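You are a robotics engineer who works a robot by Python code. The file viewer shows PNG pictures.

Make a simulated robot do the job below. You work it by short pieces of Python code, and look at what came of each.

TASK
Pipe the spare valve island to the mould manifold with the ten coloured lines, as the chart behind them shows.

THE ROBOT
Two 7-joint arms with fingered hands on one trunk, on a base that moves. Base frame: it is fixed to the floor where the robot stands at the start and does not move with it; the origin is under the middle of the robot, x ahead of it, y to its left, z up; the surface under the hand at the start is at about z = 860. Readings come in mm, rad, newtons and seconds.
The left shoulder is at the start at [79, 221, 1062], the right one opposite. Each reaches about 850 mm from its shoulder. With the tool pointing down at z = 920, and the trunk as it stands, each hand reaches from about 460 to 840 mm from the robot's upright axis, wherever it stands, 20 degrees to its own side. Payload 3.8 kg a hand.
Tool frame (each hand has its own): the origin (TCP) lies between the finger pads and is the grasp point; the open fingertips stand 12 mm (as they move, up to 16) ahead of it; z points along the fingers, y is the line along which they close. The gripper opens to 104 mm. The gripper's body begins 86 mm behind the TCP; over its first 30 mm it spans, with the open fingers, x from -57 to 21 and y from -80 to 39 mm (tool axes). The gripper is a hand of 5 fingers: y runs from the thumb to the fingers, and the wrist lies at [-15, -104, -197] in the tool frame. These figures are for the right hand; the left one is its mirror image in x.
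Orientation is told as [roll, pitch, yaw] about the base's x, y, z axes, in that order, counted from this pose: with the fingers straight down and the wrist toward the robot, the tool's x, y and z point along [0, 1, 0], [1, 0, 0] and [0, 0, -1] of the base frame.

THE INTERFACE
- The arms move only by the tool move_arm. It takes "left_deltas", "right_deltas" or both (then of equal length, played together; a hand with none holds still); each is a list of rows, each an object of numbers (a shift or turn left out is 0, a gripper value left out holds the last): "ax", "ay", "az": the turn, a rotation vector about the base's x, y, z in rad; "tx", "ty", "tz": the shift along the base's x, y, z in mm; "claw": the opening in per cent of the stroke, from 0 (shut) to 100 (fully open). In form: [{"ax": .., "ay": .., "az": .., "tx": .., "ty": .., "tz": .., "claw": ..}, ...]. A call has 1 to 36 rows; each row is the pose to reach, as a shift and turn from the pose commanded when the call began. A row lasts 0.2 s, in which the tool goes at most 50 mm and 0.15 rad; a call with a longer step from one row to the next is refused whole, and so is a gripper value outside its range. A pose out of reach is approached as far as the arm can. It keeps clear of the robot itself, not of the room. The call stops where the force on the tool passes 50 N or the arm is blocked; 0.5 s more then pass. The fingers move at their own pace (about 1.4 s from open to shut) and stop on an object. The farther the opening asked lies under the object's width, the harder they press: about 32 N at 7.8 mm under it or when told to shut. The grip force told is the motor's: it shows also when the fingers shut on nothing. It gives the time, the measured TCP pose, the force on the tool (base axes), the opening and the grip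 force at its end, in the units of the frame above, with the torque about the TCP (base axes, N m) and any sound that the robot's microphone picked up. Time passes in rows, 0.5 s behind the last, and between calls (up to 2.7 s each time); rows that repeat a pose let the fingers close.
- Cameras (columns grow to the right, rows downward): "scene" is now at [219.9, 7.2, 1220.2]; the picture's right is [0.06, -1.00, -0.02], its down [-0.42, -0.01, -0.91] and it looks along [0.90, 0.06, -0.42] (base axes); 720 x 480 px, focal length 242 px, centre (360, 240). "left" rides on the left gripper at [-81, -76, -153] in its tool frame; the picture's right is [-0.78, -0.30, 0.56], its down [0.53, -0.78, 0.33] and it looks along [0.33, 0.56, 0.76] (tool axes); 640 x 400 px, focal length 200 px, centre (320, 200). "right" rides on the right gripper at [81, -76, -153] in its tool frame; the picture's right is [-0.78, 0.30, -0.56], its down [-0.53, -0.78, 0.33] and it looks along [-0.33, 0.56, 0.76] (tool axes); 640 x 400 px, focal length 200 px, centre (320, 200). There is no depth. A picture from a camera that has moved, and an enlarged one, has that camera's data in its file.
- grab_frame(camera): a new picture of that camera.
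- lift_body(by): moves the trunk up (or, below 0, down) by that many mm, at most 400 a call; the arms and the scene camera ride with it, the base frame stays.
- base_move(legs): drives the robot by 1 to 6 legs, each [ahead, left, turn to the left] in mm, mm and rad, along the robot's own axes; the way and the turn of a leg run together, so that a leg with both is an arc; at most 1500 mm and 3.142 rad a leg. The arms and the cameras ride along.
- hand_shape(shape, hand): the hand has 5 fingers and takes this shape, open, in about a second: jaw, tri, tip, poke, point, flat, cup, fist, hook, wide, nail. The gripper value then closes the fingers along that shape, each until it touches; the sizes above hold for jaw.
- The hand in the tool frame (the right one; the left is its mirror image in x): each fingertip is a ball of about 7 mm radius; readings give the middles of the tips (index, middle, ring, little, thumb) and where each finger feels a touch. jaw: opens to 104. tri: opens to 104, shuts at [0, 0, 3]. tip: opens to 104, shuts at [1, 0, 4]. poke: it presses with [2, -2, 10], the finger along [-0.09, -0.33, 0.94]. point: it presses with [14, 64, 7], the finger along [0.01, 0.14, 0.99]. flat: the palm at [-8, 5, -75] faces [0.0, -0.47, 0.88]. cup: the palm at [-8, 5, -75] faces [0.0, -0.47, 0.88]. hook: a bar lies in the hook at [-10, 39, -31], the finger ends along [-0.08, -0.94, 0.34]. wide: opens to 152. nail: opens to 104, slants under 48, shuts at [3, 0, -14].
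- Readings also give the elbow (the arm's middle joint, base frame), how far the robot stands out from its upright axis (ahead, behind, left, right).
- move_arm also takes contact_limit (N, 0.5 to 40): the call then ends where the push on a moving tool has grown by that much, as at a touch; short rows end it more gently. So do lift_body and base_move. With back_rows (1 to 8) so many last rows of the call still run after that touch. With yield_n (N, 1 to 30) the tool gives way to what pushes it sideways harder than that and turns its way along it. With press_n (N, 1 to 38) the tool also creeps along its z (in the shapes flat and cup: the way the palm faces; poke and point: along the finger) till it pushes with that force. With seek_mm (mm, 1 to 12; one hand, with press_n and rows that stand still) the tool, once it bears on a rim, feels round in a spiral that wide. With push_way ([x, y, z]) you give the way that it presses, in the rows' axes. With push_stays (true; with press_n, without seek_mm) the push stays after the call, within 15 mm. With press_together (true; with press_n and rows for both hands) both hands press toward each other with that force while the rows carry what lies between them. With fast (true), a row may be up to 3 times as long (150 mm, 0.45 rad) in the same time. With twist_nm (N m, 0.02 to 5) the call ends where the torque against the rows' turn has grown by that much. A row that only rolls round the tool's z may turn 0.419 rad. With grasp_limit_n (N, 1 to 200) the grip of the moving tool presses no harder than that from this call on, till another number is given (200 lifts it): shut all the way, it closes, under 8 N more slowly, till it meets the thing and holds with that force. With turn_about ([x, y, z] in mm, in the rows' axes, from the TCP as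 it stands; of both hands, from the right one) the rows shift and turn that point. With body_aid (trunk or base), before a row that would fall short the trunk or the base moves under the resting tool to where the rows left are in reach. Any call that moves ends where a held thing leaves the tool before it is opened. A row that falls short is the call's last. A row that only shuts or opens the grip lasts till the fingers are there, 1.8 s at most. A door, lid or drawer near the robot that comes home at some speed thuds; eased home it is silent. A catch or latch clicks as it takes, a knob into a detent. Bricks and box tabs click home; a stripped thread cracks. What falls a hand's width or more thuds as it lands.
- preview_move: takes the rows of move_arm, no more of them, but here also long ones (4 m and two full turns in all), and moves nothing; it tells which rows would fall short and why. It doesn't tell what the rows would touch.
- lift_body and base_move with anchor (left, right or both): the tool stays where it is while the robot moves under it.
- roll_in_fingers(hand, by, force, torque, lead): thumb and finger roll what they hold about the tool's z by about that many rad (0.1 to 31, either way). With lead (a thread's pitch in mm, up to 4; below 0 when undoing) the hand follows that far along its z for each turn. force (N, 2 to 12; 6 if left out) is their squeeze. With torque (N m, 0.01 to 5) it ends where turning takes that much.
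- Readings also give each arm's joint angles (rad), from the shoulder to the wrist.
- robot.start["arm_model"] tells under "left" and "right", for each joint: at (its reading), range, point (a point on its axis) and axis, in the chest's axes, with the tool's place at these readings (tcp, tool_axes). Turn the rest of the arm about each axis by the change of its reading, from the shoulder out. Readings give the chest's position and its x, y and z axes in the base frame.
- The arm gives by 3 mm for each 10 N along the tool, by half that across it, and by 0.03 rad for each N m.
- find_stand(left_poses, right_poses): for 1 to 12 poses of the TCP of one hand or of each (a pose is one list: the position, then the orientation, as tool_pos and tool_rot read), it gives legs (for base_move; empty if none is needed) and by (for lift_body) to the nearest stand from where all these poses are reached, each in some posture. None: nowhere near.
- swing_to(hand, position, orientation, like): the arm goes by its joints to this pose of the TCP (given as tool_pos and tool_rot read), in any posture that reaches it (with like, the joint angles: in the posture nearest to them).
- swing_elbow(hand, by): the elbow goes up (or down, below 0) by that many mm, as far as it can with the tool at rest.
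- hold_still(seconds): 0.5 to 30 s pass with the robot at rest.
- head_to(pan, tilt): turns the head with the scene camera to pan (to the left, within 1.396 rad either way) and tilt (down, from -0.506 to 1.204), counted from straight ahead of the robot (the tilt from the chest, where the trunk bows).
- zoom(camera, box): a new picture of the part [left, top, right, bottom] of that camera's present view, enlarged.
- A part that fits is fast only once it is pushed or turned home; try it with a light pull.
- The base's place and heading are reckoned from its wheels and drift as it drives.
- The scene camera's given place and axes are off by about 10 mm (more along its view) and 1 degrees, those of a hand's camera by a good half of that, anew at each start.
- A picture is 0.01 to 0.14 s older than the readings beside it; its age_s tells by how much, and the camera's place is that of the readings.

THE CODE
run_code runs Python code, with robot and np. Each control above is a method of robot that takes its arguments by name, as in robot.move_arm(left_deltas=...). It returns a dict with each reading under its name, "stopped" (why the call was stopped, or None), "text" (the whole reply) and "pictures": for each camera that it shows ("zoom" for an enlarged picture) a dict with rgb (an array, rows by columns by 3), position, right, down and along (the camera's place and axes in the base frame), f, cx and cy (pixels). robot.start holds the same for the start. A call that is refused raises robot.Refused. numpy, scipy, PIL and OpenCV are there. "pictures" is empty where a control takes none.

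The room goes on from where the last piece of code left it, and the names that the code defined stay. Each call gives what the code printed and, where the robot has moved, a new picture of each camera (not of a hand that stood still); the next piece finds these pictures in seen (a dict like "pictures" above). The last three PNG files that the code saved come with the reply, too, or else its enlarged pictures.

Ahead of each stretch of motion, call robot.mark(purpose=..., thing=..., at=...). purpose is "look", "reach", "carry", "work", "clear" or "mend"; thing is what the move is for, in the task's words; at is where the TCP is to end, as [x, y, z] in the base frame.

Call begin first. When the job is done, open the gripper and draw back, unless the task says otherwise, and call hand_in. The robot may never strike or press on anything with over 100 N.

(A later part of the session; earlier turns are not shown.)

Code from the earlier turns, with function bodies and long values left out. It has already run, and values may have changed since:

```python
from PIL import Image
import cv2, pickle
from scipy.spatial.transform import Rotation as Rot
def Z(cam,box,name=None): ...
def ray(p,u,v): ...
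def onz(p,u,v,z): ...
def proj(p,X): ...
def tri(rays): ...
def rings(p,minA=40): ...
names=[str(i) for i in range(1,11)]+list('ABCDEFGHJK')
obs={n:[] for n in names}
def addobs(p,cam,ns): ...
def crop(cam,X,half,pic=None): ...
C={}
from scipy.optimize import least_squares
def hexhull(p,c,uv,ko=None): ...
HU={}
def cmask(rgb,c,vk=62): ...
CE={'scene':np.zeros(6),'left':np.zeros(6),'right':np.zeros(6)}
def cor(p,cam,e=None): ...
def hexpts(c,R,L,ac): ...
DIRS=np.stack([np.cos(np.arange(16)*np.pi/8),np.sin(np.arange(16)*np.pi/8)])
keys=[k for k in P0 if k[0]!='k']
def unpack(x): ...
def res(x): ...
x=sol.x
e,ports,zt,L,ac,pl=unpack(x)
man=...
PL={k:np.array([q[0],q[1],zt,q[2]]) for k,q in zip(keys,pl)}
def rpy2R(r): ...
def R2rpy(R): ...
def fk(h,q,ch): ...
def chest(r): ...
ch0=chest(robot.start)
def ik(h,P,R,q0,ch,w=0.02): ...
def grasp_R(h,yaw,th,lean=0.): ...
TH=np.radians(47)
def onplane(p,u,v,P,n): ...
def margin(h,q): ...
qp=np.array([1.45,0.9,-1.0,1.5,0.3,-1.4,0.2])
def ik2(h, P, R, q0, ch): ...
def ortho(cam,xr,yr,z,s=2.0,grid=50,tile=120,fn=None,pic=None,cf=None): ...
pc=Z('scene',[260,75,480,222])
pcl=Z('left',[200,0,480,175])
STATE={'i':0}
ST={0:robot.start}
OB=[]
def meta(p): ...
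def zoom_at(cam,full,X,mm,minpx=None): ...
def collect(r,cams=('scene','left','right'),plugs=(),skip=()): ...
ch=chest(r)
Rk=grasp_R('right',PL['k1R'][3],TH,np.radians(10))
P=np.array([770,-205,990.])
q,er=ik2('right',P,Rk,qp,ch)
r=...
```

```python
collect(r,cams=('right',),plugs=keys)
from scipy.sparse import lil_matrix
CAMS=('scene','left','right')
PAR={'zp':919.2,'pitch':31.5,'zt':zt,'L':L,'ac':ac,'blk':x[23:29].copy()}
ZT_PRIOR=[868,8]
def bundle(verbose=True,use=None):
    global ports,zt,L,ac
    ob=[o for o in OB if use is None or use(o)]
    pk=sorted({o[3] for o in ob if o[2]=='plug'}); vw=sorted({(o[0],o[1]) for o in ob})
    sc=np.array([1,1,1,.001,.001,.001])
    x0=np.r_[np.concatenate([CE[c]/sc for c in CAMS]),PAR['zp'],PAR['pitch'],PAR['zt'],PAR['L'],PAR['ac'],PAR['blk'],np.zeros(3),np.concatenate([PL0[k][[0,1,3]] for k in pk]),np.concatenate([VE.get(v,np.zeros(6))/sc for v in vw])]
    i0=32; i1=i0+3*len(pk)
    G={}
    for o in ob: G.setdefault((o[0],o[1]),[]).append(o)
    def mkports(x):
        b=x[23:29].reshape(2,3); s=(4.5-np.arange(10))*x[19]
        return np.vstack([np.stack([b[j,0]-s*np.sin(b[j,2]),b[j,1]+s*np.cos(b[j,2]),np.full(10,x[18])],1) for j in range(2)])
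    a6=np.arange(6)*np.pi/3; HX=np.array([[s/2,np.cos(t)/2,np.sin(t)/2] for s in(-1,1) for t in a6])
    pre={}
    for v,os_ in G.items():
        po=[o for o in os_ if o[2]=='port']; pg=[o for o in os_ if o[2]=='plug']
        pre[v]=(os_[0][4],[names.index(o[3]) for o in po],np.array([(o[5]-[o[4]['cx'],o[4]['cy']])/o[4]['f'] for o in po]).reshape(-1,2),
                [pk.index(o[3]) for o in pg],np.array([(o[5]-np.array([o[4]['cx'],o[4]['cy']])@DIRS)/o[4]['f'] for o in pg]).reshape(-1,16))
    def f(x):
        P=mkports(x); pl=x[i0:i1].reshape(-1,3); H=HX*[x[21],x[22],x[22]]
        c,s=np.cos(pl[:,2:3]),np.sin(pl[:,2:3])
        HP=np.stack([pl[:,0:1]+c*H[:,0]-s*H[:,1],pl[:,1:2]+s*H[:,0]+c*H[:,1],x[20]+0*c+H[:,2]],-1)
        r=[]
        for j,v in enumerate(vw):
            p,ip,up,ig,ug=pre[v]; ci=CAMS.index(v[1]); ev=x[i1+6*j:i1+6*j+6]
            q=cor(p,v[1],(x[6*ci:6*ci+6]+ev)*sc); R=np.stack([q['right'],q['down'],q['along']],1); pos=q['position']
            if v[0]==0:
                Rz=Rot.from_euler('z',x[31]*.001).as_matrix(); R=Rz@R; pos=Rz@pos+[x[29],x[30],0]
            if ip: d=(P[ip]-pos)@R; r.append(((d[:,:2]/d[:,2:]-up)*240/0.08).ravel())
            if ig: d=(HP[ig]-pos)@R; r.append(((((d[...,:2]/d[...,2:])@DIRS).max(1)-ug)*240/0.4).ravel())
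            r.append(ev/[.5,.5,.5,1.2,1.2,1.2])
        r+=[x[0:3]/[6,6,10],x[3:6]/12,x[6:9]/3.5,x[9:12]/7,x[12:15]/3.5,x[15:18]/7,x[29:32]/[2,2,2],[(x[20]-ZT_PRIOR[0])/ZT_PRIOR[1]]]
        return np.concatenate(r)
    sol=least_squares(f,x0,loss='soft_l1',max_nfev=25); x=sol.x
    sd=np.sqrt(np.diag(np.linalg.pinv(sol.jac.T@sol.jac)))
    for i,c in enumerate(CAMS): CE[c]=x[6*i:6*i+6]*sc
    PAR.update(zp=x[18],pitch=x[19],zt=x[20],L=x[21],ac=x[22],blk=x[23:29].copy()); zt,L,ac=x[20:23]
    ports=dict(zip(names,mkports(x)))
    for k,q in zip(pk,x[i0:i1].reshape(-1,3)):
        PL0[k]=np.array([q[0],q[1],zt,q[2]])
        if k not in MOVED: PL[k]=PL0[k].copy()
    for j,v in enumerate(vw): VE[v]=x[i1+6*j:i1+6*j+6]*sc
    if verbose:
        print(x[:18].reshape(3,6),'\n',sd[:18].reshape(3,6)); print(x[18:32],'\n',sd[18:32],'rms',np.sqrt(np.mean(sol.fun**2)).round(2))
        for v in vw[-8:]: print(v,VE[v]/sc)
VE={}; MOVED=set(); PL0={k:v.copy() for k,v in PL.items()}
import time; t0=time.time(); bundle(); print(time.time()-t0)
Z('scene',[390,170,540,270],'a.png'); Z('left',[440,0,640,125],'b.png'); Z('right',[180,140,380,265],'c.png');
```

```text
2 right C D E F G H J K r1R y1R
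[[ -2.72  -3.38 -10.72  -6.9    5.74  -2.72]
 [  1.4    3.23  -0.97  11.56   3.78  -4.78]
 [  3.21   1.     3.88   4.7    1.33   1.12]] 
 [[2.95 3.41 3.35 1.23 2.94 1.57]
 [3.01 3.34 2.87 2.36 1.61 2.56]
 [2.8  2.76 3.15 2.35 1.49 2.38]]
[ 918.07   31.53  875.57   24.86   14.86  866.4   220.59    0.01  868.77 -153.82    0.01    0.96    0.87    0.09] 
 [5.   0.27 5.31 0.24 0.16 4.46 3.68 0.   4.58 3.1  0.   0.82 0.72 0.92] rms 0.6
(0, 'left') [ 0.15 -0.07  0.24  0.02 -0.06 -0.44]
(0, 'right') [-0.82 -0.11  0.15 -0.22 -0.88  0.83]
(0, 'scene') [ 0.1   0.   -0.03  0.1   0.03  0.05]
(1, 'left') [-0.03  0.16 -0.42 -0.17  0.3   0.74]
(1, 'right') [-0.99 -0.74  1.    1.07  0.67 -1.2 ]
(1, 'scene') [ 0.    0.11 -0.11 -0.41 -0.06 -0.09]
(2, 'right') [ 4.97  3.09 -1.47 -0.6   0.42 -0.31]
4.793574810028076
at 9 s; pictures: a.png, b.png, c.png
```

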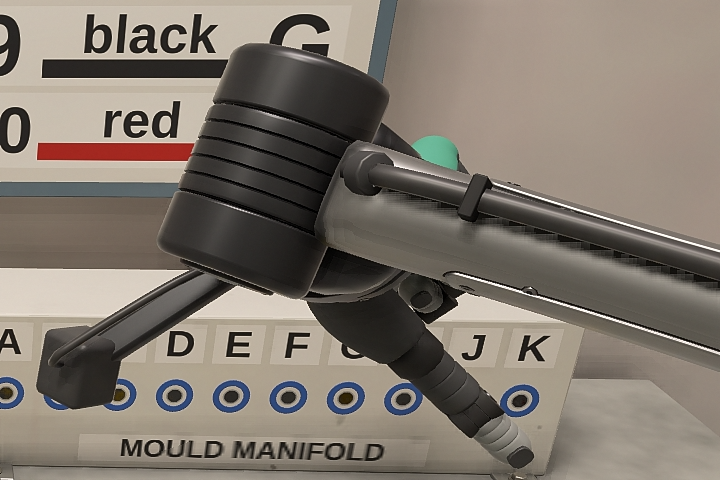

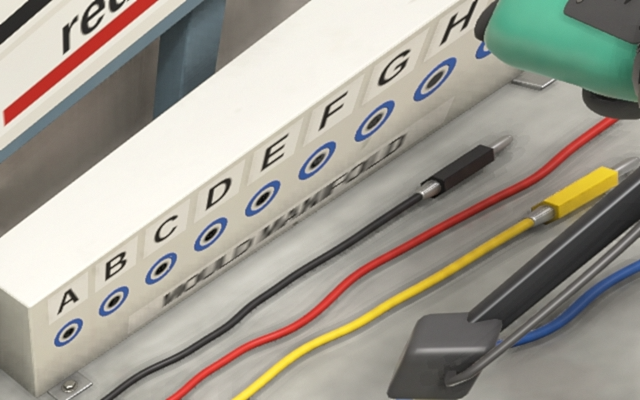

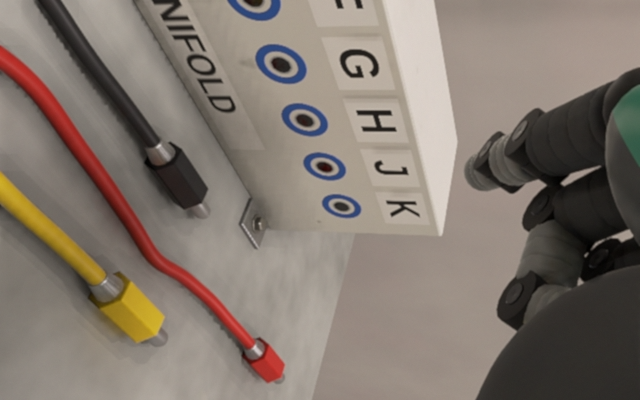

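```python
def rob(r): return r/np.sqrt(np.sqrt(1+r*r/4))
def bundle(verbose=True,use=None,vs=(.6,1.5)):
    global ports,zt,L,ac
    ob=[o for o in OB if use is None or use(o)]
    pk=sorted({o[3] for o in ob if o[2]=='plug'}); vw=sorted({(o[0],o[1]) for o in ob})
    sc=np.array([1,1,1,.001,.001,.001])
    x0=np.r_[np.concatenate([CE[c]/sc for c in CAMS]),PAR['zp'],PAR['pitch'],PAR['zt'],PAR['L'],PAR['ac'],PAR['blk'],np.zeros(3),np.concatenate([PL0[k][[0,1,3]] for k in pk]),np.concatenate([VE.get(v,np.zeros(6))/sc for v in vw])]
    i0=32; i1=i0+3*len(pk)
    G={}
    for o in ob: G.setdefault((o[0],o[1]),[]).append(o)
    def mkports(x):
        b=x[23:29].reshape(2,3); s=(4.5-np.arange(10))*x[19]
        return np.vstack([np.stack([b[j,0]-s*np.sin(b[j,2]),b[j,1]+s*np.cos(b[j,2]),np.full(10,x[18])],1) for j in range(2)])
    a6=np.arange(6)*np.pi/3; HX=np.array([[s/2,np.cos(t)/2,np.sin(t)/2] for s in(-1,1) for t in a6])
    pre={}
    for v,os_ in G.items():
        po=[o for o in os_ if o[2]=='port']; pg=[o for o in os_ if o[2]=='plug']; p=cor(os_[0][4],v[1],np.zeros(6))
        pre[v]=((p['position'],np.stack([p['right'],p['down'],p['along']],1)),[names.index(o[3]) for o in po],np.array([(o[5]-[o[4]['cx'],o[4]['cy']])/o[4]['f'] for o in po]).reshape(-1,2),
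                [pk.index(o[3]) for o in pg],np.array([(o[5]-np.array([o[4]['cx'],o[4]['cy']])@DIRS)/o[4]['f'] for o in pg]).reshape(-1,16))
    def f(x):
        P=mkports(x); pl=x[i0:i1].reshape(-1,3); H=HX*[x[21],x[22],x[22]]
        c,s=np.cos(pl[:,2:3]),np.sin(pl[:,2:3])
        HP=np.stack([pl[:,0:1]+c*H[:,0]-s*H[:,1],pl[:,1:2]+s*H[:,0]+c*H[:,1],x[20]+0*c+H[:,2]],-1)
        r=[]
        for j,v in enumerate(vw):
            (p0,Rc),ip,up,ig,ug=pre[v]; ci=CAMS.index(v[1]); ev=x[i1+6*j:i1+6*j+6]; ee=(x[6*ci:6*ci+6]+ev)*sc
            pos=p0+Rc@ee[:3]; R=Rc@cv2.Rodrigues(ee[3:])[0]
            if v[0]==0:
                Rz=cv2.Rodrigues(np.array([0,0,x[31]*.001]))[0]; R=Rz@R; pos=Rz@pos+[x[29],x[30],0]
            if ip: d=(P[ip]-pos)@R; r.append(rob((d[:,:2]/d[:,2:]-up)*240/0.1).ravel())
            if ig: d=(HP[ig]-pos)@R; r.append(rob((((d[...,:2]/d[...,2:])@DIRS).max(1)-ug)*240/0.6).ravel())
            r.append(ev/np.repeat(vs,3))
        r+=[x[0:3]/[6,6,10],x[3:6]/12,x[6:9]/4,x[9:12]/7,x[12:15]/4,x[15:18]/7,x[29:32]/[2,2,2],[(x[20]-ZT_PRIOR[0])/ZT_PRIOR[1]]]
        return np.concatenate(r)
    sol=least_squares(f,x0,method='lm',max_nfev=25*len(x0)); x=sol.x
    sd=np.sqrt(np.diag(np.linalg.pinv(sol.jac.T@sol.jac)))
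    for i,c in enumerate(CAMS): CE[c]=x[6*i:6*i+6]*sc
    PAR.update(zp=x[18],pitch=x[19],zt=x[20],L=x[21],ac=x[22],blk=x[23:29].copy()); zt,L,ac=x[20:23]
    ports=dict(zip(names,mkports(x)))
    for k,q in zip(pk,x[i0:i1].reshape(-1,3)):
        PL0[k]=np.array([q[0],q[1],zt,q[2]])
        if k not in MOVED: PL[k]=PL0[k].copy()
    for j,v in enumerate(vw): VE[v]=x[i1+6*j:i1+6*j+6]*sc
    if verbose:
        print(x[:18].reshape(3,6),'\n',sd[:18].reshape(3,6)); print(x[18:32],'\n',sd[18:32],'rms',np.sqrt(np.mean(sol.fun**2)).round(2))
        for v in vw[-8:]: print(v,VE[v]/sc)
t0=time.time(); bundle(); print(time.time()-t0)
g=robot.grab_frame(camera='right')['pictures']['right']; print(meta(g))
Rr=rpy2R(r['right_tool_rot']); print(Rr.T@(g['position']-np.array(r['right_tool_pos'])))
print(fk('right',r['right_joint angles'],chest(r))[0],r['right_tool_pos'])
```

```text
[[ -2.26   0.33 -10.66  -6.98   3.28  -3.82]
 [ -0.6    3.44   1.76   9.16   3.29  -6.28]
 [  3.2    0.89   6.51   6.84   0.5   -0.92]] 
 [[2.29 1.82 2.68 1.46 2.77 1.6 ]
 [2.48 2.39 1.94 2.44 1.74 2.35]
 [1.55 2.56 1.83 2.11 1.55 2.34]]
[ 910.4    31.97  867.33   25.13   15.1   872.65  224.15    0.01  875.97 -155.48    0.01   -0.08    0.31   -0.31] 
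 [1.61 0.1  1.71 0.18 0.15 2.89 2.47 0.   2.81 1.58 0.   0.62 0.72 0.99] rms 0.31
(0, 'left') [ 0.01 -0.04  0.32  0.19 -0.26 -0.89]
(0, 'right') [ 0.08  0.2  -0.32 -0.45 -0.82  0.82]
(0, 'scene') [-0.01 -0.06  0.08  0.21 -0.13 -0.05]
(1, 'left') [-0.03  0.12 -0.28  0.23  0.41  0.6 ]
(1, 'right') [-0.13 -0.2   0.36  0.57  1.12 -0.83]
(1, 'scene') [-0.02  0.07 -0.12 -0.32  0.18 -0.01]
(2, 'right') [ 0.12  0.02  0.1   0.19 -0.28 -0.03]
2.4976751804351807
{'position': array([ 685. ,  -37.7, 1021.9]), 'right': array([ 0.13, -0.12,  0.98]), 'down': array([-0.79, -0.61,  0.03]), 'along': array([ 0.6 , -0.78, -0.18]), 'f': 200.0, 'cx': 320.0, 'cy': 200.0, 'age_s': 0.076}
[  81.59  -75.56 -153.77]
[ 769.29 -204.2   989.87] [768.7, -205.0, 990.0]
at 9 s; pictures: none, as the robot has not moved
```

```python
from scipy.spatial.transform import Slerp
from scipy.ndimage import uniform_filter1d
def blackfix():
    for k,(a,b) in man.items():
        if k[0]!='k' or k in MOVED: continue
        p=cor(C[k,'scene'],'scene'); A,B=[onz(p,(u%300)*2.4,(v%200)*2.4,zt) for u,v in (a,b)]
        d=(A-B); d/=np.linalg.norm(d); PL[k]=np.r_[A-27*d,np.arctan2(d[1],d[0])]
        if k[2]=='L': PL[k][0]+=1.0 if k=='k1L' else .3
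blackfix()
for k in man: print(k,PL[k][:2].round(1),np.degrees(PL[k][3]).round(1),end=' | ')
print()
LAST=r; LOG=[]
def pose(h,r=None):
    r=r or LAST; return np.array(r[h+'_tool_pos'],float),rpy2R(r[h+'_tool_rot'])
def dense(h,wps,v,w,smooth):
    P,R=pose(h); Ps=[P];Rs=[R];T=[0.]
    for p,Rr in wps:
        p=Ps[-1] if p is None else np.asarray(p,float); Rr=Rs[-1] if Rr is None else Rr
        T.append(T[-1]+max(np.linalg.norm(p-Ps[-1])/v,Rot.from_matrix(Rr@Rs[-1].T).magnitude()/w,1e-3)); Ps.append(p);Rs.append(Rr)
    t=np.linspace(0,T[-1],400); Pd=np.stack([np.interp(t,T,np.array(Ps)[:,i]) for i in range(3)],1)-P
    W=(Slerp(T,Rot.from_matrix(Rs))(t)*Rot.from_matrix(R).inv()).as_rotvec()
    D=np.hstack([Pd,W]); k=int(min(smooth/T[-1],0.5)*400)|1
    if k>1 and len(wps)>1:
        E=np.vstack([2*D[0]-D[k:0:-1],D,2*D[-1]-D[-2:-k-2:-1]]); D=uniform_filter1d(E,k,axis=0)[k:-k]
    return D,T[-1]
def mkrows(plan,v=36,w=0.115,smooth=1.2,n=None,claw={},hold=0):
    dd={h:dense(h,wps,v,w,smooth) for h,wps in plan.items()}
    n=n or int(np.ceil(max(T for D,T in dd.values())))+2
    sp=np.minimum(np.minimum(np.arange(n)+1,n-np.arange(n))/2.5,1); s=np.cumsum(sp)/sp.sum(); out={}
    for h,(D,T) in dd.items():
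        X=np.stack([np.interp(s,np.linspace(0,1,400),D[:,i]) for i in range(6)],1); X=np.vstack([X]+[X[-1:]]*hold)
        rows=[dict(zip(('tx','ty','tz','ax','ay','az'),map(float,x))) for x in X]
        if h in claw:
            c=claw[h]; c=c if isinstance(c,dict) else {0:c}
            for i,val in c.items(): rows[i]['claw']=float(val)
        out[h+'_deltas']=rows
    return out
def show(r,hs=('left','right')):
    print('t',r['time'],'stopped',r['stopped'])
    for h in hs:
        print(' ',h,r[h+'_tool_pos'],r[h+'_tool_rot'],'F',r[h+'_wrist_force'],'M',r[h+'_moment'],'w',r[h+'_grip_width'],'gf',r[h+'_gripper_force'],'q',r[h+'_joint angles'],'el',r[h+'_elbow'])
    base=('time','left_','right_','trunk','robot x','stands out','chest','head pan')
    for l in r['text'].split('\n'):
        if not l.startswith(base) or 'touch' in l or 'mean' in l: print('  >',l)
def go(plan,kw={},quiet=False,**a):
    global LAST
    rows=mkrows(plan,**a); LAST=robot.move_arm(**rows,**kw); LOG.append({k:v for k,v in LAST.items() if k!='pictures'})
    if not quiet: show(LAST,tuple(plan))
    return LAST
PINCH=np.array([0.3,0,3.])
def grasp_pose(h,k,lean=0.,back=2.,up=0.):
    c=PL[k][:3]; yaw=PL[k][3]; R=grasp_R(h,yaw,TH,np.radians(lean)); s=np.array([np.cos(yaw),np.sin(yaw),0])
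    return c-back*s+[0,0,up]-R@PINCH,R
Pr,Rr=grasp_pose('right','k1R',10); Pl,Rl=grasp_pose('left','y1L',0)
robot.mark(purpose='reach',thing='right plug of the far black line and left plug of the far yellow line',at=(Pr+[-12,0,36]).tolist())
r=go({'right':[(Pr+[-40,10,80],Rr),(Pr+[-12,0,36],Rr)],'left':[(Pl+[-20,-15,110],Rl),(Pl+[0,0,36],Rl)]},claw={'right':23,'left':23})
print(r['left_fingertips'],r['right_fingertips'])
```

```text
k1L [833.6 443.1] 88.9 | r1L [807.5 318.6] 90.6 | y1L [793.  435.5] 88.8 | b1L [731.5 259.9] 88.8 | y2L [674.9 421.6] 87.5 | g1L [626.7 270.7] 92.0 | k2L [559.6 328.6] 91.4 | r2L [522.3 442.3] 91.7 | g2L [502.1 320.1] 90.8 | b2L [472.4 396.5] 90.2 | k1R [ 837.  -229.9] -89.2 | r1R [ 813.6 -355.6] -89.4 | y1R [ 782.4 -238.5] -90.9 | b1R [ 723.9 -414.1] -90.4 | y2R [ 605.7 -247.8] -96.7 | g1R [ 649.5 -402.5] -89.3 | k2R [ 574.5 -346.3] -89.2 | r2R [ 539.4 -231.7] -88.7 | g2R [ 513.2 -353.8] -89.6 | b2R [ 477.5 -277.8] -89.5 | 
t 11.8 stopped None
  right [825.9, -226.3, 905.3] [-0.816, -0.178, 0.017] F [0.4, 0.2, 0.2] M [0.04, -0.01, 0.0] w 22.3 gf 0.0 q [1.744, 0.422, -1.55, 1.14, 0.391, -1.403, 0.609] el [427.0, -289.1, 1039.8]
  left [792.8, 429.6, 904.7] [0.82, 0.001, -0.017] F [0.0, -0.6, 0.9] M [0.02, -0.03, 0.0] w 23.1 gf 0.2 q [1.703, 0.756, -1.424, 1.25, 0.511, -1.316, 0.293] el [380.6, 426.4, 1038.5]
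  > left joints allow a turn about the tool's z of: [1.047, -1.396]
  > right joints allow a turn about the tool's z of: [0.873, -1.222]
[[0.0, 17.7, 3.6], [8.8, -3.8, -46.7], [25.4, -6.7, -54.7], [35.6, -8.2, -61.9], [0.2, -20.1, 3.2]] [[-0.1, 19.5, 4.8], [-9.6, -3.0, -47.2], [-25.0, -6.1, -55.3], [-36.6, -7.9, -61.8], [0.5, -19.5, 3.2]]
at 12 s; pictures: scene, right, left
```

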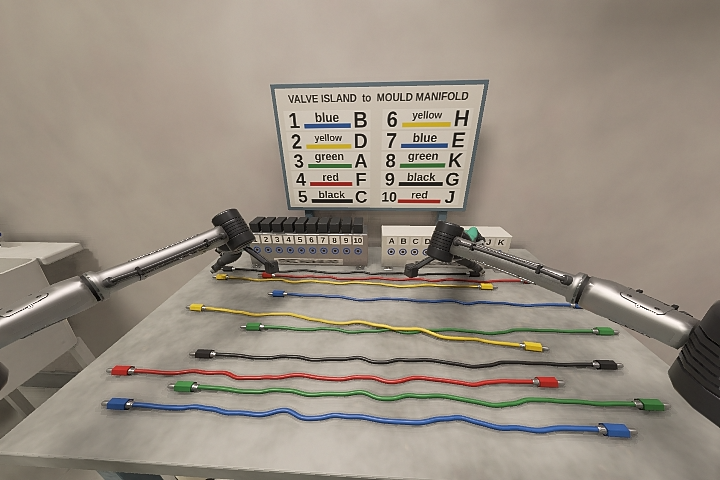

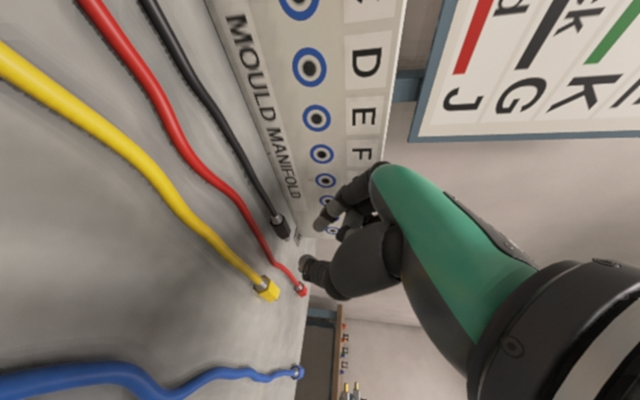

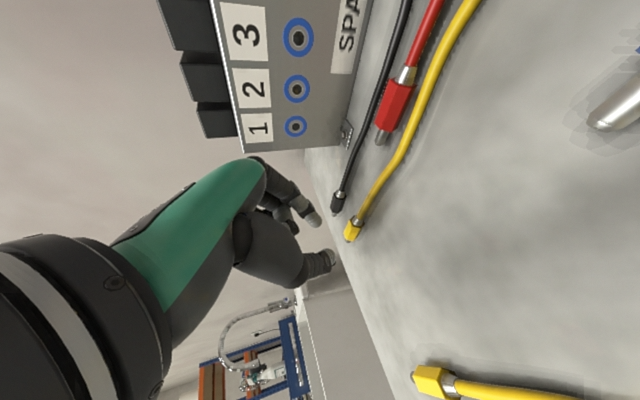

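```python
collect(r,cams=('left','right'),plugs=keys)
bundle(); blackfix()
def plug_lines(c,R):
    H=hexpts(c,R,L,ac); ls=[np.vstack([H[:6],H[:1]]),np.vstack([H[6:],H[6:7]])]+[H[[i,i+6]] for i in range(6)]
    t=np.linspace(0,2*np.pi,25)
    for s,rad in ((L/2+11.5,3.7),(-L/2-8.5,3.9)): ls.append(c+np.stack([0*t+s,rad*np.cos(t),rad*np.sin(t)],1)@R.T)
    ls.append(c+np.array([[-L/2-8.5,0,0],[L/2+14.5,0,0]])@R.T)
    return ls
def draw(p,q,lines=(),balls=(),col=(255,0,255),im=None):
    im=p['rgb'].copy() if im is None else im
    for l in lines: cv2.polylines(im,[np.round((proj(q,l)-.5)*16).astype(np.int32)],False,col,1,cv2.LINE_AA,4)
    for X,rad in balls:
        d=X-q['position']; d/=np.linalg.norm(d); a=np.cross(d,[0.1,0.2,1]);a/=np.linalg.norm(a);b=np.cross(d,a); t=np.linspace(0,2*np.pi,40)[:,None]
        cv2.polylines(im,[np.round((proj(q,X+rad*(a*np.cos(t)+b*np.sin(t)))-.5)*16).astype(np.int32)],False,(0,255,255),1,cv2.LINE_AA,4)
    return im
def Rz(a): return Rot.from_euler('z',a).as_matrix()
def full(cam): return robot.grab_frame(camera=cam)['pictures'][cam]
def tips(h,r=None):
    r=r or LAST; P,R=pose(h,r); w=r[h+'_grip_width']/2+7.5
    return [(P+R@[0,w,3.5],7),(P+R@[0,-w,3],7.5)]
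s=STATE['i']
for h,k,fn in (('right','k1R','a.png'),('left','y1L','b.png')):
    p=zoom_at(h,full(h),PL[k][:3]+[0,0,20],55); q=cor(p,h,CE[h]+VE[s,h])
    Image.fromarray(cv2.resize(draw(p,q,plug_lines(PL[k][:3],Rz(PL[k][3])),tips(h)),None,fx=1.6,fy=1.6,interpolation=cv2.INTER_CUBIC)).save(fn)
print(PL['k1R'],PL['y1L'])
```

```text
3 left 1 2 3 r1L y1L
3 right D E F G y1R
[[ -1.63   0.77 -10.72  -6.72   3.21  -3.89]
 [  0.22   3.84   1.72   9.98   2.32  -6.82]
 [  3.56   1.44   6.82   7.06   0.68  -0.93]] 
 [[1.08 1.47 2.57 1.31 1.94 1.31]
 [1.19 2.02 1.69 1.77 1.34 1.62]
 [0.89 2.28 1.47 1.63 1.17 1.53]]
[ 909.77   32.01  866.63   25.14   15.17  873.33  223.76    0.01  876.69 -156.37    0.01   -0.05    0.27   -0.42] 
 [0.75 0.03 0.78 0.14 0.11 2.64 0.78 0.   2.59 0.81 0.   0.55 0.69 0.96] rms 0.34
(0, 'right') [ 0.12  0.22 -0.34 -0.31 -0.78  0.85]
(0, 'scene') [-0.02 -0.04  0.04  0.2  -0.18 -0.07]
(1, 'left') [-0.08 -0.08 -0.33  0.37  0.46  0.63]
(1, 'right') [-0.03 -0.21  0.39  0.72  1.26 -0.68]
(1, 'scene') [ 0.    0.05 -0.08 -0.3   0.23  0.01]
(2, 'right') [-0.48 -0.3   0.73  0.49 -0.71  0.  ]
(3, 'left') [ 0.13  0.25  0.03 -0.16 -0.24 -0.05]
(3, 'right') [ 0.46  0.32 -0.63 -0.58  0.25 -0.21]
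[ 837.76 -230.83  866.63   -1.56] [793.67 435.35 866.63   1.55]
at 12 s; pictures: a.png, b.png
```

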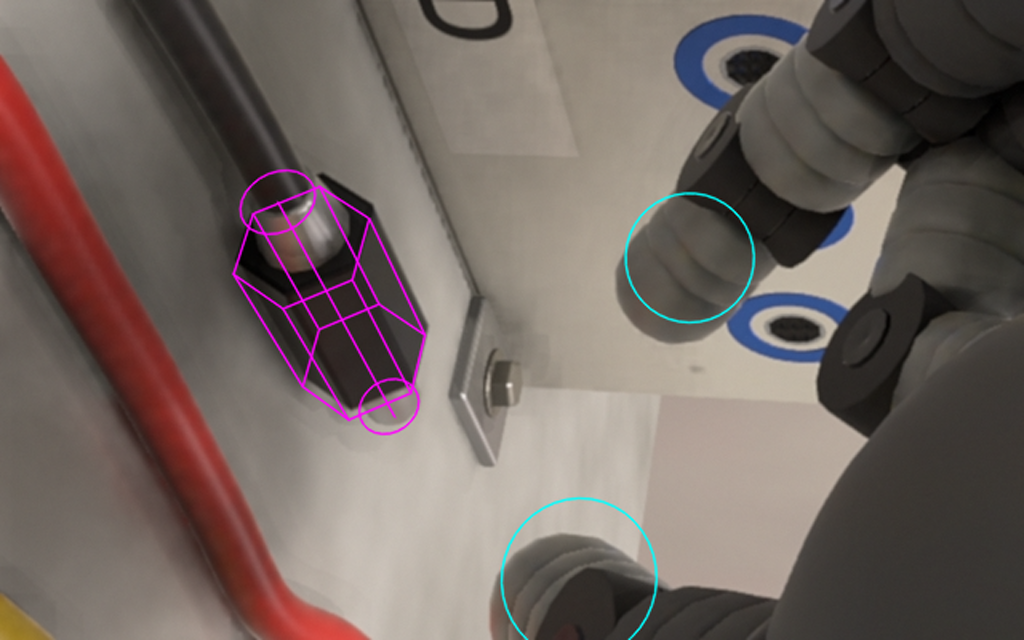

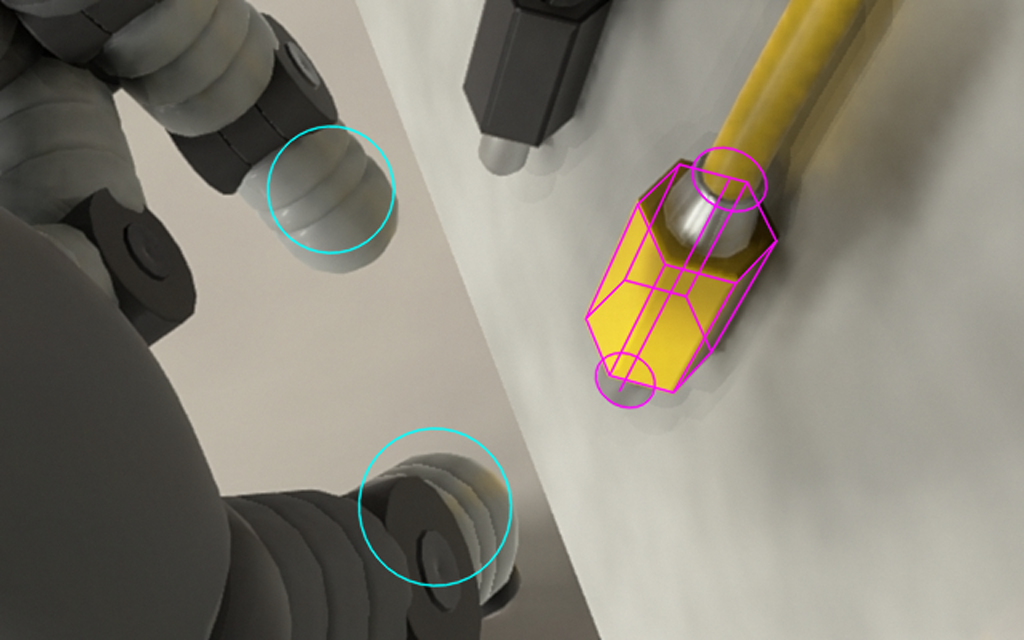

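```python
for h in ('left','right'):
    for s in sorted({o[0] for o in OB if o[1]==h}):
        p=[o[4] for o in OB if o[0]==s and o[1]==h][0]; P,R=pose(h,ST[s])
        print(h,s,R.T@(p['position']-P),(R.T@p['along']).round(4).tolist(),(R.T@p['right']).round(4).tolist())
ims=[]
TP={}
for h in ('right','left'):
    P,R=pose(h); p=zoom_at(h,full(h),P+R@[0,0,0],36); TP[h]=p; q=cor(p,h)
    im=draw(p,q,[],[(P+R@[0,19.2,3.5],7),(P+R@[0,-19.2,3],7)])
    ims.append(cv2.resize(im,None,fx=2,fy=2,interpolation=cv2.INTER_CUBIC)[:,300:980])
    print(h,proj(q,P+R@[0,19.2,3.5])*2-[300,0],proj(q,P+R@[0,-19.2,3])*2-[300,0])
Image.fromarray(np.hstack(ims)).save('a.png')
```

```text
left 0 [ -81.75  -75.7  -153.98] [0.3322, 0.5549, 0.7627] [-0.7766, -0.2981, 0.555]
left 1 [ -81.45  -76.9  -152.18] [0.3322, 0.5552, 0.7625] [-0.7773, -0.2967, 0.5548]
left 3 [ -80.89  -77.52 -153.12] [0.3329, 0.557, 0.7608] [-0.7764, -0.2961, 0.5565]
right 0 [  80.55  -74.1  -152.98] [-0.3335, 0.5555, 0.7617] [-0.7761, 0.2969, -0.5563]
right 1 [  82.05  -76.9  -153.88] [-0.3331, 0.554, 0.7629] [-0.7777, 0.2963, -0.5545]
right 2 [  81.59  -75.56 -153.77] [-0.3331, 0.555, 0.7624] [-0.7771, 0.2964, -0.5552]
right 3 [  82.35  -75.94 -152.12] [-0.3344, 0.5562, 0.7608] [-0.7751, 0.297, -0.5578]
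right [403.52 135.22] [202.93 720.38]
left [281.36 139.29] [471.88 718.68]
at 12 s; pictures: a.png
```

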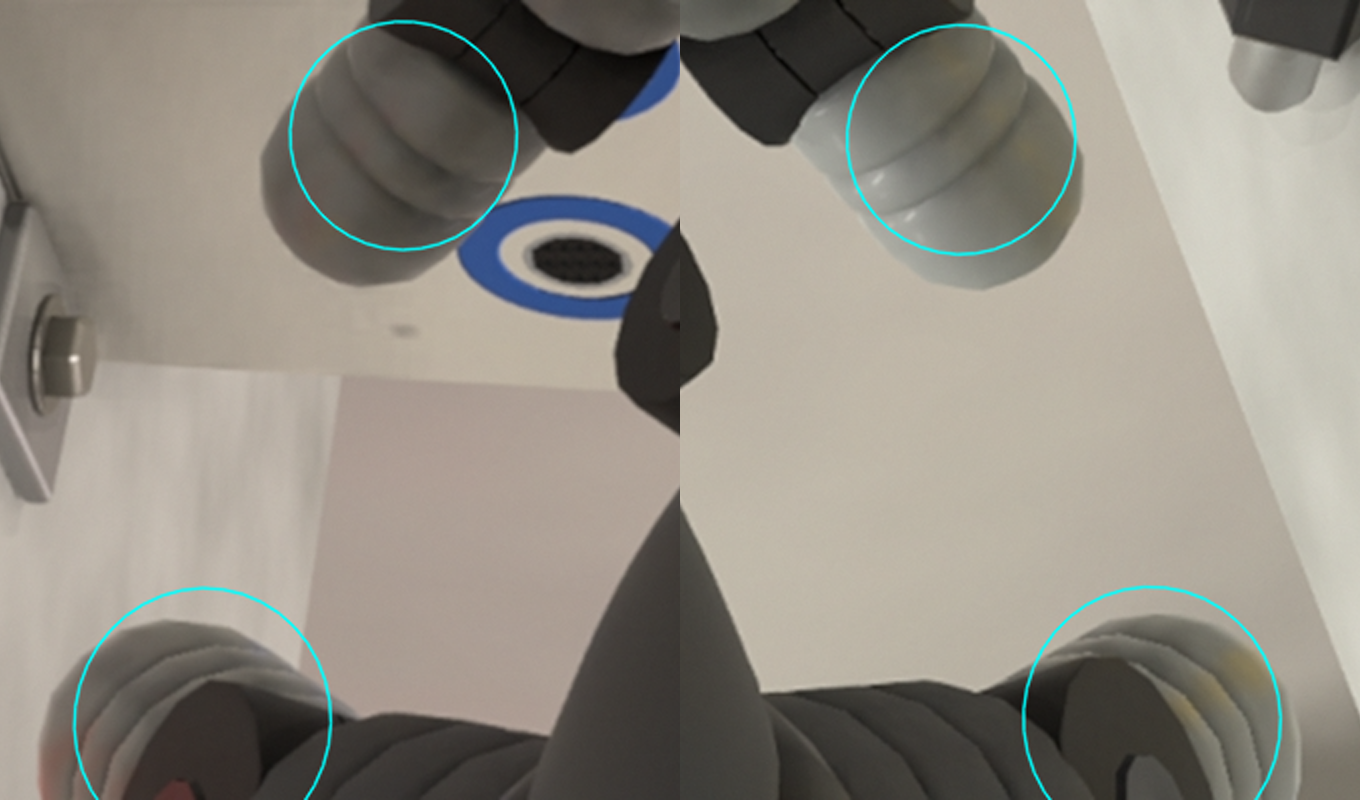

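```python
def mount(h):
    m=1 if h=='right' else -1
    al=np.array([-0.3332*m,0.5554,0.7620]); ri=np.array([-0.7766,0.2968*m,-0.5558*m]); al/=np.linalg.norm(al); ri-=al*(ri@al); ri/=np.linalg.norm(ri)
    return np.array([81.3*m,-76,-153.1]),ri,np.cross(al,ri),al
def camtool(h,p,e=None):
    q=dict(p); q['position'],q['right'],q['down'],q['along']=mount(h); return cor(q,h,e)
def cambase(h,p,P,R):
    q=camtool(h,p); q['position']=P+R@q['position']
    for a in ('right','down','along'): q[a]=R@q[a]
    return q
TIPOBS=[]
for h,pts in (('right',((369,178),(174,755))),('left',((296,181),(486,749)))):
    for X,uv in zip(([0.2,19.2,3.7],[0.2,-19.2,3]),pts): TIPOBS.append((h,meta(TP[h]),np.array(X),(np.array(uv)+[300,0])/2))
import inspect
_old=None
def bundle(verbose=True,use=None,vs=(.7,1.3)):
    global ports,zt,L,ac
    ob=[o for o in OB if use is None or use(o)]
    pk=sorted({o[3] for o in ob if o[2]=='plug'}); vw=sorted({(o[0],o[1]) for o in ob})
    sc=np.array([1,1,1,.001,.001,.001])
    x0=np.r_[np.concatenate([CE[c]/sc for c in CAMS]),PAR['zp'],PAR['pitch'],PAR['zt'],PAR['L'],PAR['ac'],PAR['blk'],np.zeros(3),np.concatenate([PL0[k][[0,1,3]] for k in pk]),np.concatenate([VE.get(v,np.zeros(6))/sc for v in vw])]
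    i0=32; i1=i0+3*len(pk)
    G={}
    for o in ob: G.setdefault((o[0],o[1]),[]).append(o)
    def mkports(x):
        b=x[23:29].reshape(2,3); s=(4.5-np.arange(10))*x[19]
        return np.vstack([np.stack([b[j,0]-s*np.sin(b[j,2]),b[j,1]+s*np.cos(b[j,2]),np.full(10,x[18])],1) for j in range(2)])
    a6=np.arange(6)*np.pi/3; HX=np.array([[s/2,np.cos(t)/2,np.sin(t)/2] for s in(-1,1) for t in a6])
    pre={}
    for v,os_ in G.items():
        po=[o for o in os_ if o[2]=='port']; pg=[o for o in os_ if o[2]=='plug']; p=cor(os_[0][4],v[1],np.zeros(6))
        p0,Rc=p['position'],np.stack([p['right'],p['down'],p['along']],1)
        if v[1]!='scene':
            P,R=pose(v[1],ST[v[0]]); m=mount(v[1]); p0=(p0+P+R@m[0])/2; Rc=Rot.from_matrix([Rc,R@np.stack(m[1:],1)]).mean().as_matrix()
        pre[v]=((p0,Rc),[names.index(o[3]) for o in po],np.array([(o[5]-[o[4]['cx'],o[4]['cy']])/o[4]['f'] for o in po]).reshape(-1,2),
                [pk.index(o[3]) for o in pg],np.array([(o[5]-np.array([o[4]['cx'],o[4]['cy']])@DIRS)/o[4]['f'] for o in pg]).reshape(-1,16))
    def f(x):
        P=mkports(x); pl=x[i0:i1].reshape(-1,3); H=HX*[x[21],x[22],x[22]]
        c,s=np.cos(pl[:,2:3]),np.sin(pl[:,2:3])
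        HP=np.stack([pl[:,0:1]+c*H[:,0]-s*H[:,1],pl[:,1:2]+s*H[:,0]+c*H[:,1],x[20]+0*c+H[:,2]],-1)
        r=[]
        for j,v in enumerate(vw):
            (p0,Rc),ip,up,ig,ug=pre[v]; ci=CAMS.index(v[1]); ev=x[i1+6*j:i1+6*j+6]; ee=(x[6*ci:6*ci+6]+ev)*sc
            pos=p0+Rc@ee[:3]; R=Rc@cv2.Rodrigues(ee[3:])[0]
            if v[0]==0:
                Rz_=cv2.Rodrigues(np.array([0,0,x[31]*.001]))[0]; R=Rz_@R; pos=Rz_@pos+[x[29],x[30],0]
            if ip: d=(P[ip]-pos)@R; r.append(rob((d[:,:2]/d[:,2:]-up)*240/0.1).ravel())
            if ig: d=(HP[ig]-pos)@R; r.append(rob((((d[...,:2]/d[...,2:])@DIRS).max(1)-ug)*240/0.6).ravel())
            r.append(ev/np.repeat(vs,3)*(1 if v[1]=='scene' else 1.3))
        for h,p,X,uv in TIPOBS:
            ci=CAMS.index(h); r.append((proj(camtool(h,p,x[6*ci:6*ci+6]*sc),X)-uv)/p['f']*190/0.6)
        r+=[x[0:3]/[6,6,10],x[3:6]/12,x[6:9]/4,x[9:12]/7,x[12:15]/4,x[15:18]/7,x[29:32]/[2,2,2],[(x[20]-ZT_PRIOR[0])/ZT_PRIOR[1]]]
        return np.concatenate(r)
    sol=least_squares(f,x0,method='lm',max_nfev=25*len(x0)); x=sol.x
    sd=np.sqrt(np.diag(np.linalg.pinv(sol.jac.T@sol.jac)))
    for i,c in enumerate(CAMS): CE[c]=x[6*i:6*i+6]*sc
    PAR.update(zp=x[18],pitch=x[19],zt=x[20],L=x[21],ac=x[22],blk=x[23:29].copy()); zt,L,ac=x[20:23]
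    ports=dict(zip(names,mkports(x)))
    for k,q in zip(pk,x[i0:i1].reshape(-1,3)):
        PL0[k]=np.array([q[0],q[1],zt,q[2]])
        if k not in MOVED: PL[k]=PL0[k].copy()
    for j,v in enumerate(vw): VE[v]=x[i1+6*j:i1+6*j+6]*sc
    if verbose:
        print(x[:18].reshape(3,6),'\n',sd[:18].reshape(3,6)); print(x[18:32],'\n',sd[18:32],'rms',np.sqrt(np.mean(sol.fun**2)).round(2))
        for v in vw[-6:]: print(v,VE[v]/sc)
        print('tips',sol.fun[-22-2*len(TIPOBS):-22]*.6)
bundle(); blackfix()
ims=[]
for h,k in (('right','k1R'),('left','y1L')):
    p=zoom_at(h,full(h),PL[k][:3]+[0,0,20],55); q=cambase(h,p,*pose(h))
    ims.append(draw(p,q,plug_lines(PL[k][:3],Rz(PL[k][3])),tips(h)))
Image.fromarray(np.hstack(ims)).save('a.png'); print(PL['k1R'],PL['y1L'])
```

```text
[[-2.1  -0.42 -9.01 -6.63  2.69 -4.15]
 [-0.72  3.32  2.6  10.48  2.19 -7.54]
 [ 4.07 -1.06  7.43  7.15  0.64 -1.2 ]] 
 [[0.88 0.75 0.71 1.16 1.44 1.05]
 [0.4  0.45 0.54 1.39 1.02 1.07]
 [0.38 0.43 0.5  1.21 0.86 1.03]]
[ 910.37   32.    867.23   25.13   15.17  875.26  224.48    0.01  878.84 -155.48    0.01    0.54   -0.1    -0.39] 
 [0.47 0.03 0.5  0.14 0.11 0.57 0.45 0.   0.54 0.46 0.   0.52 0.64 0.77] rms 0.35
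(1, 'left') [ 0.28 -0.23 -0.14  0.15  0.52  0.29]
(1, 'right') [-0.18 -0.02 -0.02  0.15  0.31 -0.25]
(1, 'scene') [ 0.13 -0.04  0.15 -0.24  0.27 -0.01]
(2, 'right') [-0.2  -0.44  0.58  0.34 -0.58  0.5 ]
(3, 'left') [-0.07  0.43  0.22 -0.24 -0.35  0.13]
(3, 'right') [ 0.12  0.45 -0.4  -0.28  0.61 -0.69]
tips [ 0.41 -0.52 -0.04  0.27 -0.09 -0.57  0.01  0.6 ]
[ 839.68 -229.75  867.23   -1.56] [795.51 435.93 867.23   1.55]
at 12 s; pictures: a.png
```

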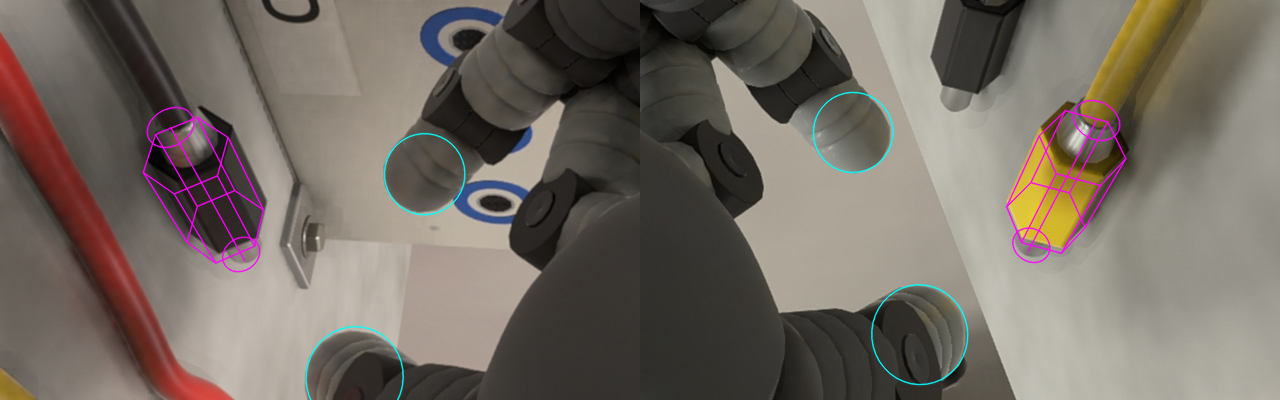

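```python
p=Z('right',[290,140,418,260]); q=camtool('right',p)
im=p['rgb'].copy()
for xt,col in ((10,(255,255,0)),):
    for y in range(0,51,10): im=draw(p,q,[np.array([[xt,y,-90],[xt,y,10]])],col=col,im=im); cv2.putText(im,str(y),tuple(proj(q,[xt,y,10]).astype(int)),0,.4,col)
    for z in range(-90,11,20): im=draw(p,q,[np.array([[xt,0,z],[xt,50,z]])],col=col,im=im); cv2.putText(im,str(z),tuple(proj(q,[xt,50,z]).astype(int)),0,.4,col)
Image.fromarray(cv2.resize(im,None,fx=2,fy=2,interpolation=cv2.INTER_CUBIC)).save('a.png')
Z('left',[270,140,400,300],'b.png'); Z('scene',[400,200,520,290],'c.png');
```

```text
at 12 s; pictures: a.png, b.png, c.png
```

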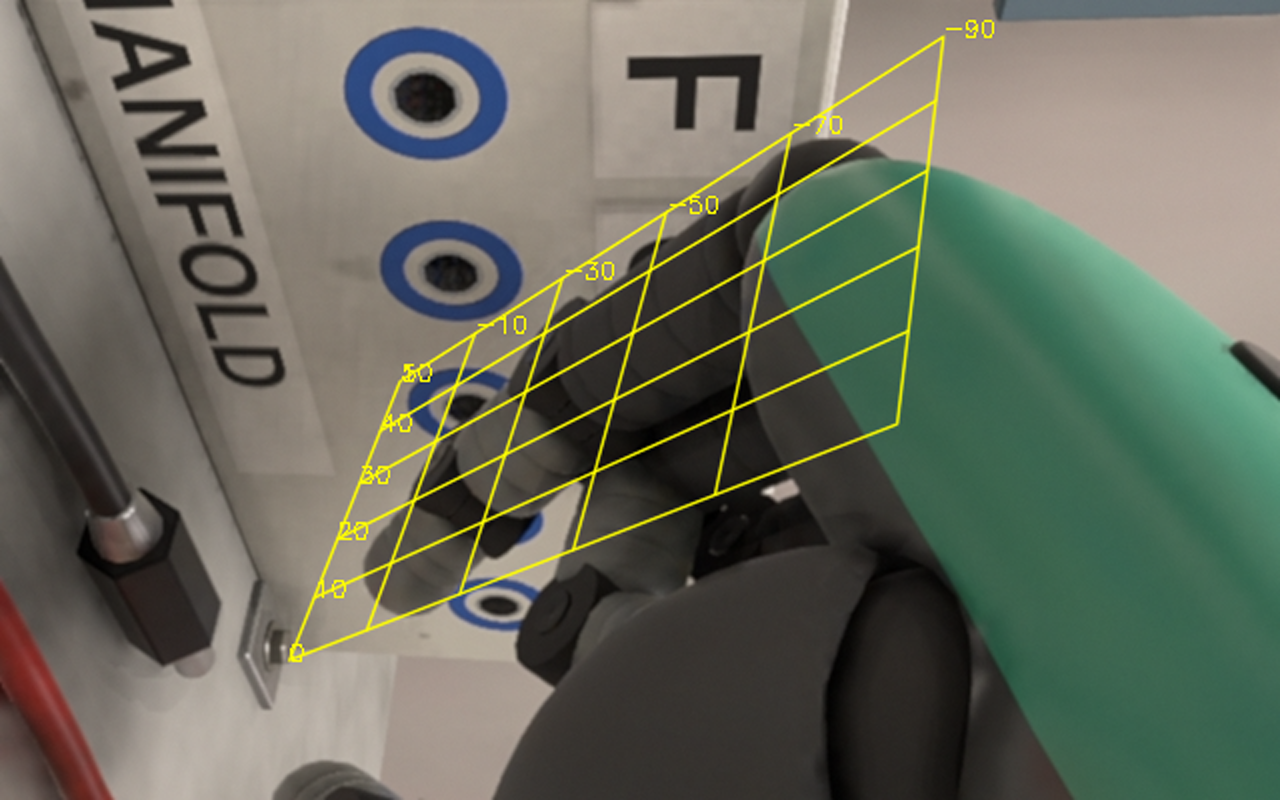

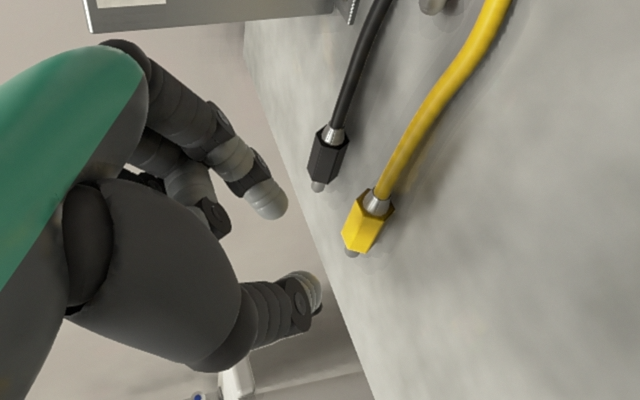

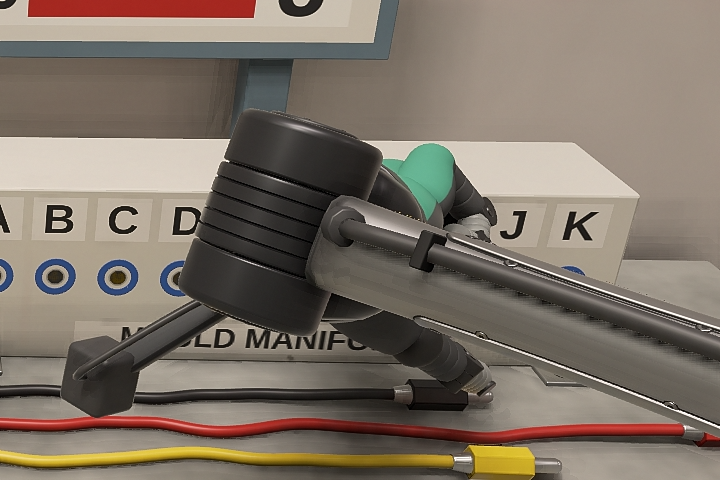

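```python
PINCH=np.array([0.2,0,3.5])
PL['k1R'][0]+=0.8
Pr,Rr=grasp_pose('right','k1R',10,back=6,up=4.3); Pr[0]-=3
Pl,Rl=grasp_pose('left','y1L',0,back=6,up=1.6)
robot.mark(purpose='reach',thing='right plug of the far black line and left plug of the far yellow line',at=Pr.tolist())
r=go({'right':[(Pr+[-2,0,16],Rr),(Pr,Rr)],'left':[(Pl+[0,0,16],Rl),(Pl,Rl)]},v=6,kw=dict(contact_limit=5))
print(Pr,Pl)
def handview(h,c=None,R_=None,mm=45,tool=False):
    P,R=pose(h); p=zoom_at(h,full(h),P+R@[0,0,0],mm); q=cambase(h,p,P,R)
    return draw(p,q,[] if c is None else plug_lines(c,R_),tips(h))
Image.fromarray(np.hstack([handview(h,PL[k][:3],Rz(PL[k][3])) for h,k in (('left','y1L'),('right','k1R'))])).save('a.png')
```

```text
t 14.0 stopped None
  right [837.3, -221.6, 876.9] [-0.828, -0.172, 0.013] F [-1.3, 1.4, 4.8] M [-0.03, 0.09, -0.04] w 23.2 gf 0.1 q [1.7, 0.347, -1.56, 1.014, 0.358, -1.351, 0.628] el [434.5, -265.7, 1028.0]
  left [796.2, 427.9, 871.7] [0.818, 0.001, -0.02] F [0.7, 0.1, 0.8] M [0.02, -0.04, 0.02] w 23.1 gf 0.0 q [1.648, 0.735, -1.433, 1.22, 0.475, -1.276, 0.337] el [385.6, 420.3, 1027.5]
  > left joints allow a turn about the tool's z of: [1.047, -1.396]
  > right joints allow a turn about the tool's z of: [0.698, -1.047]
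[ 836.92 -221.33  874.02] [795.35 427.24 871.07]
at 14 s; pictures: scene, right, left, a.png
```

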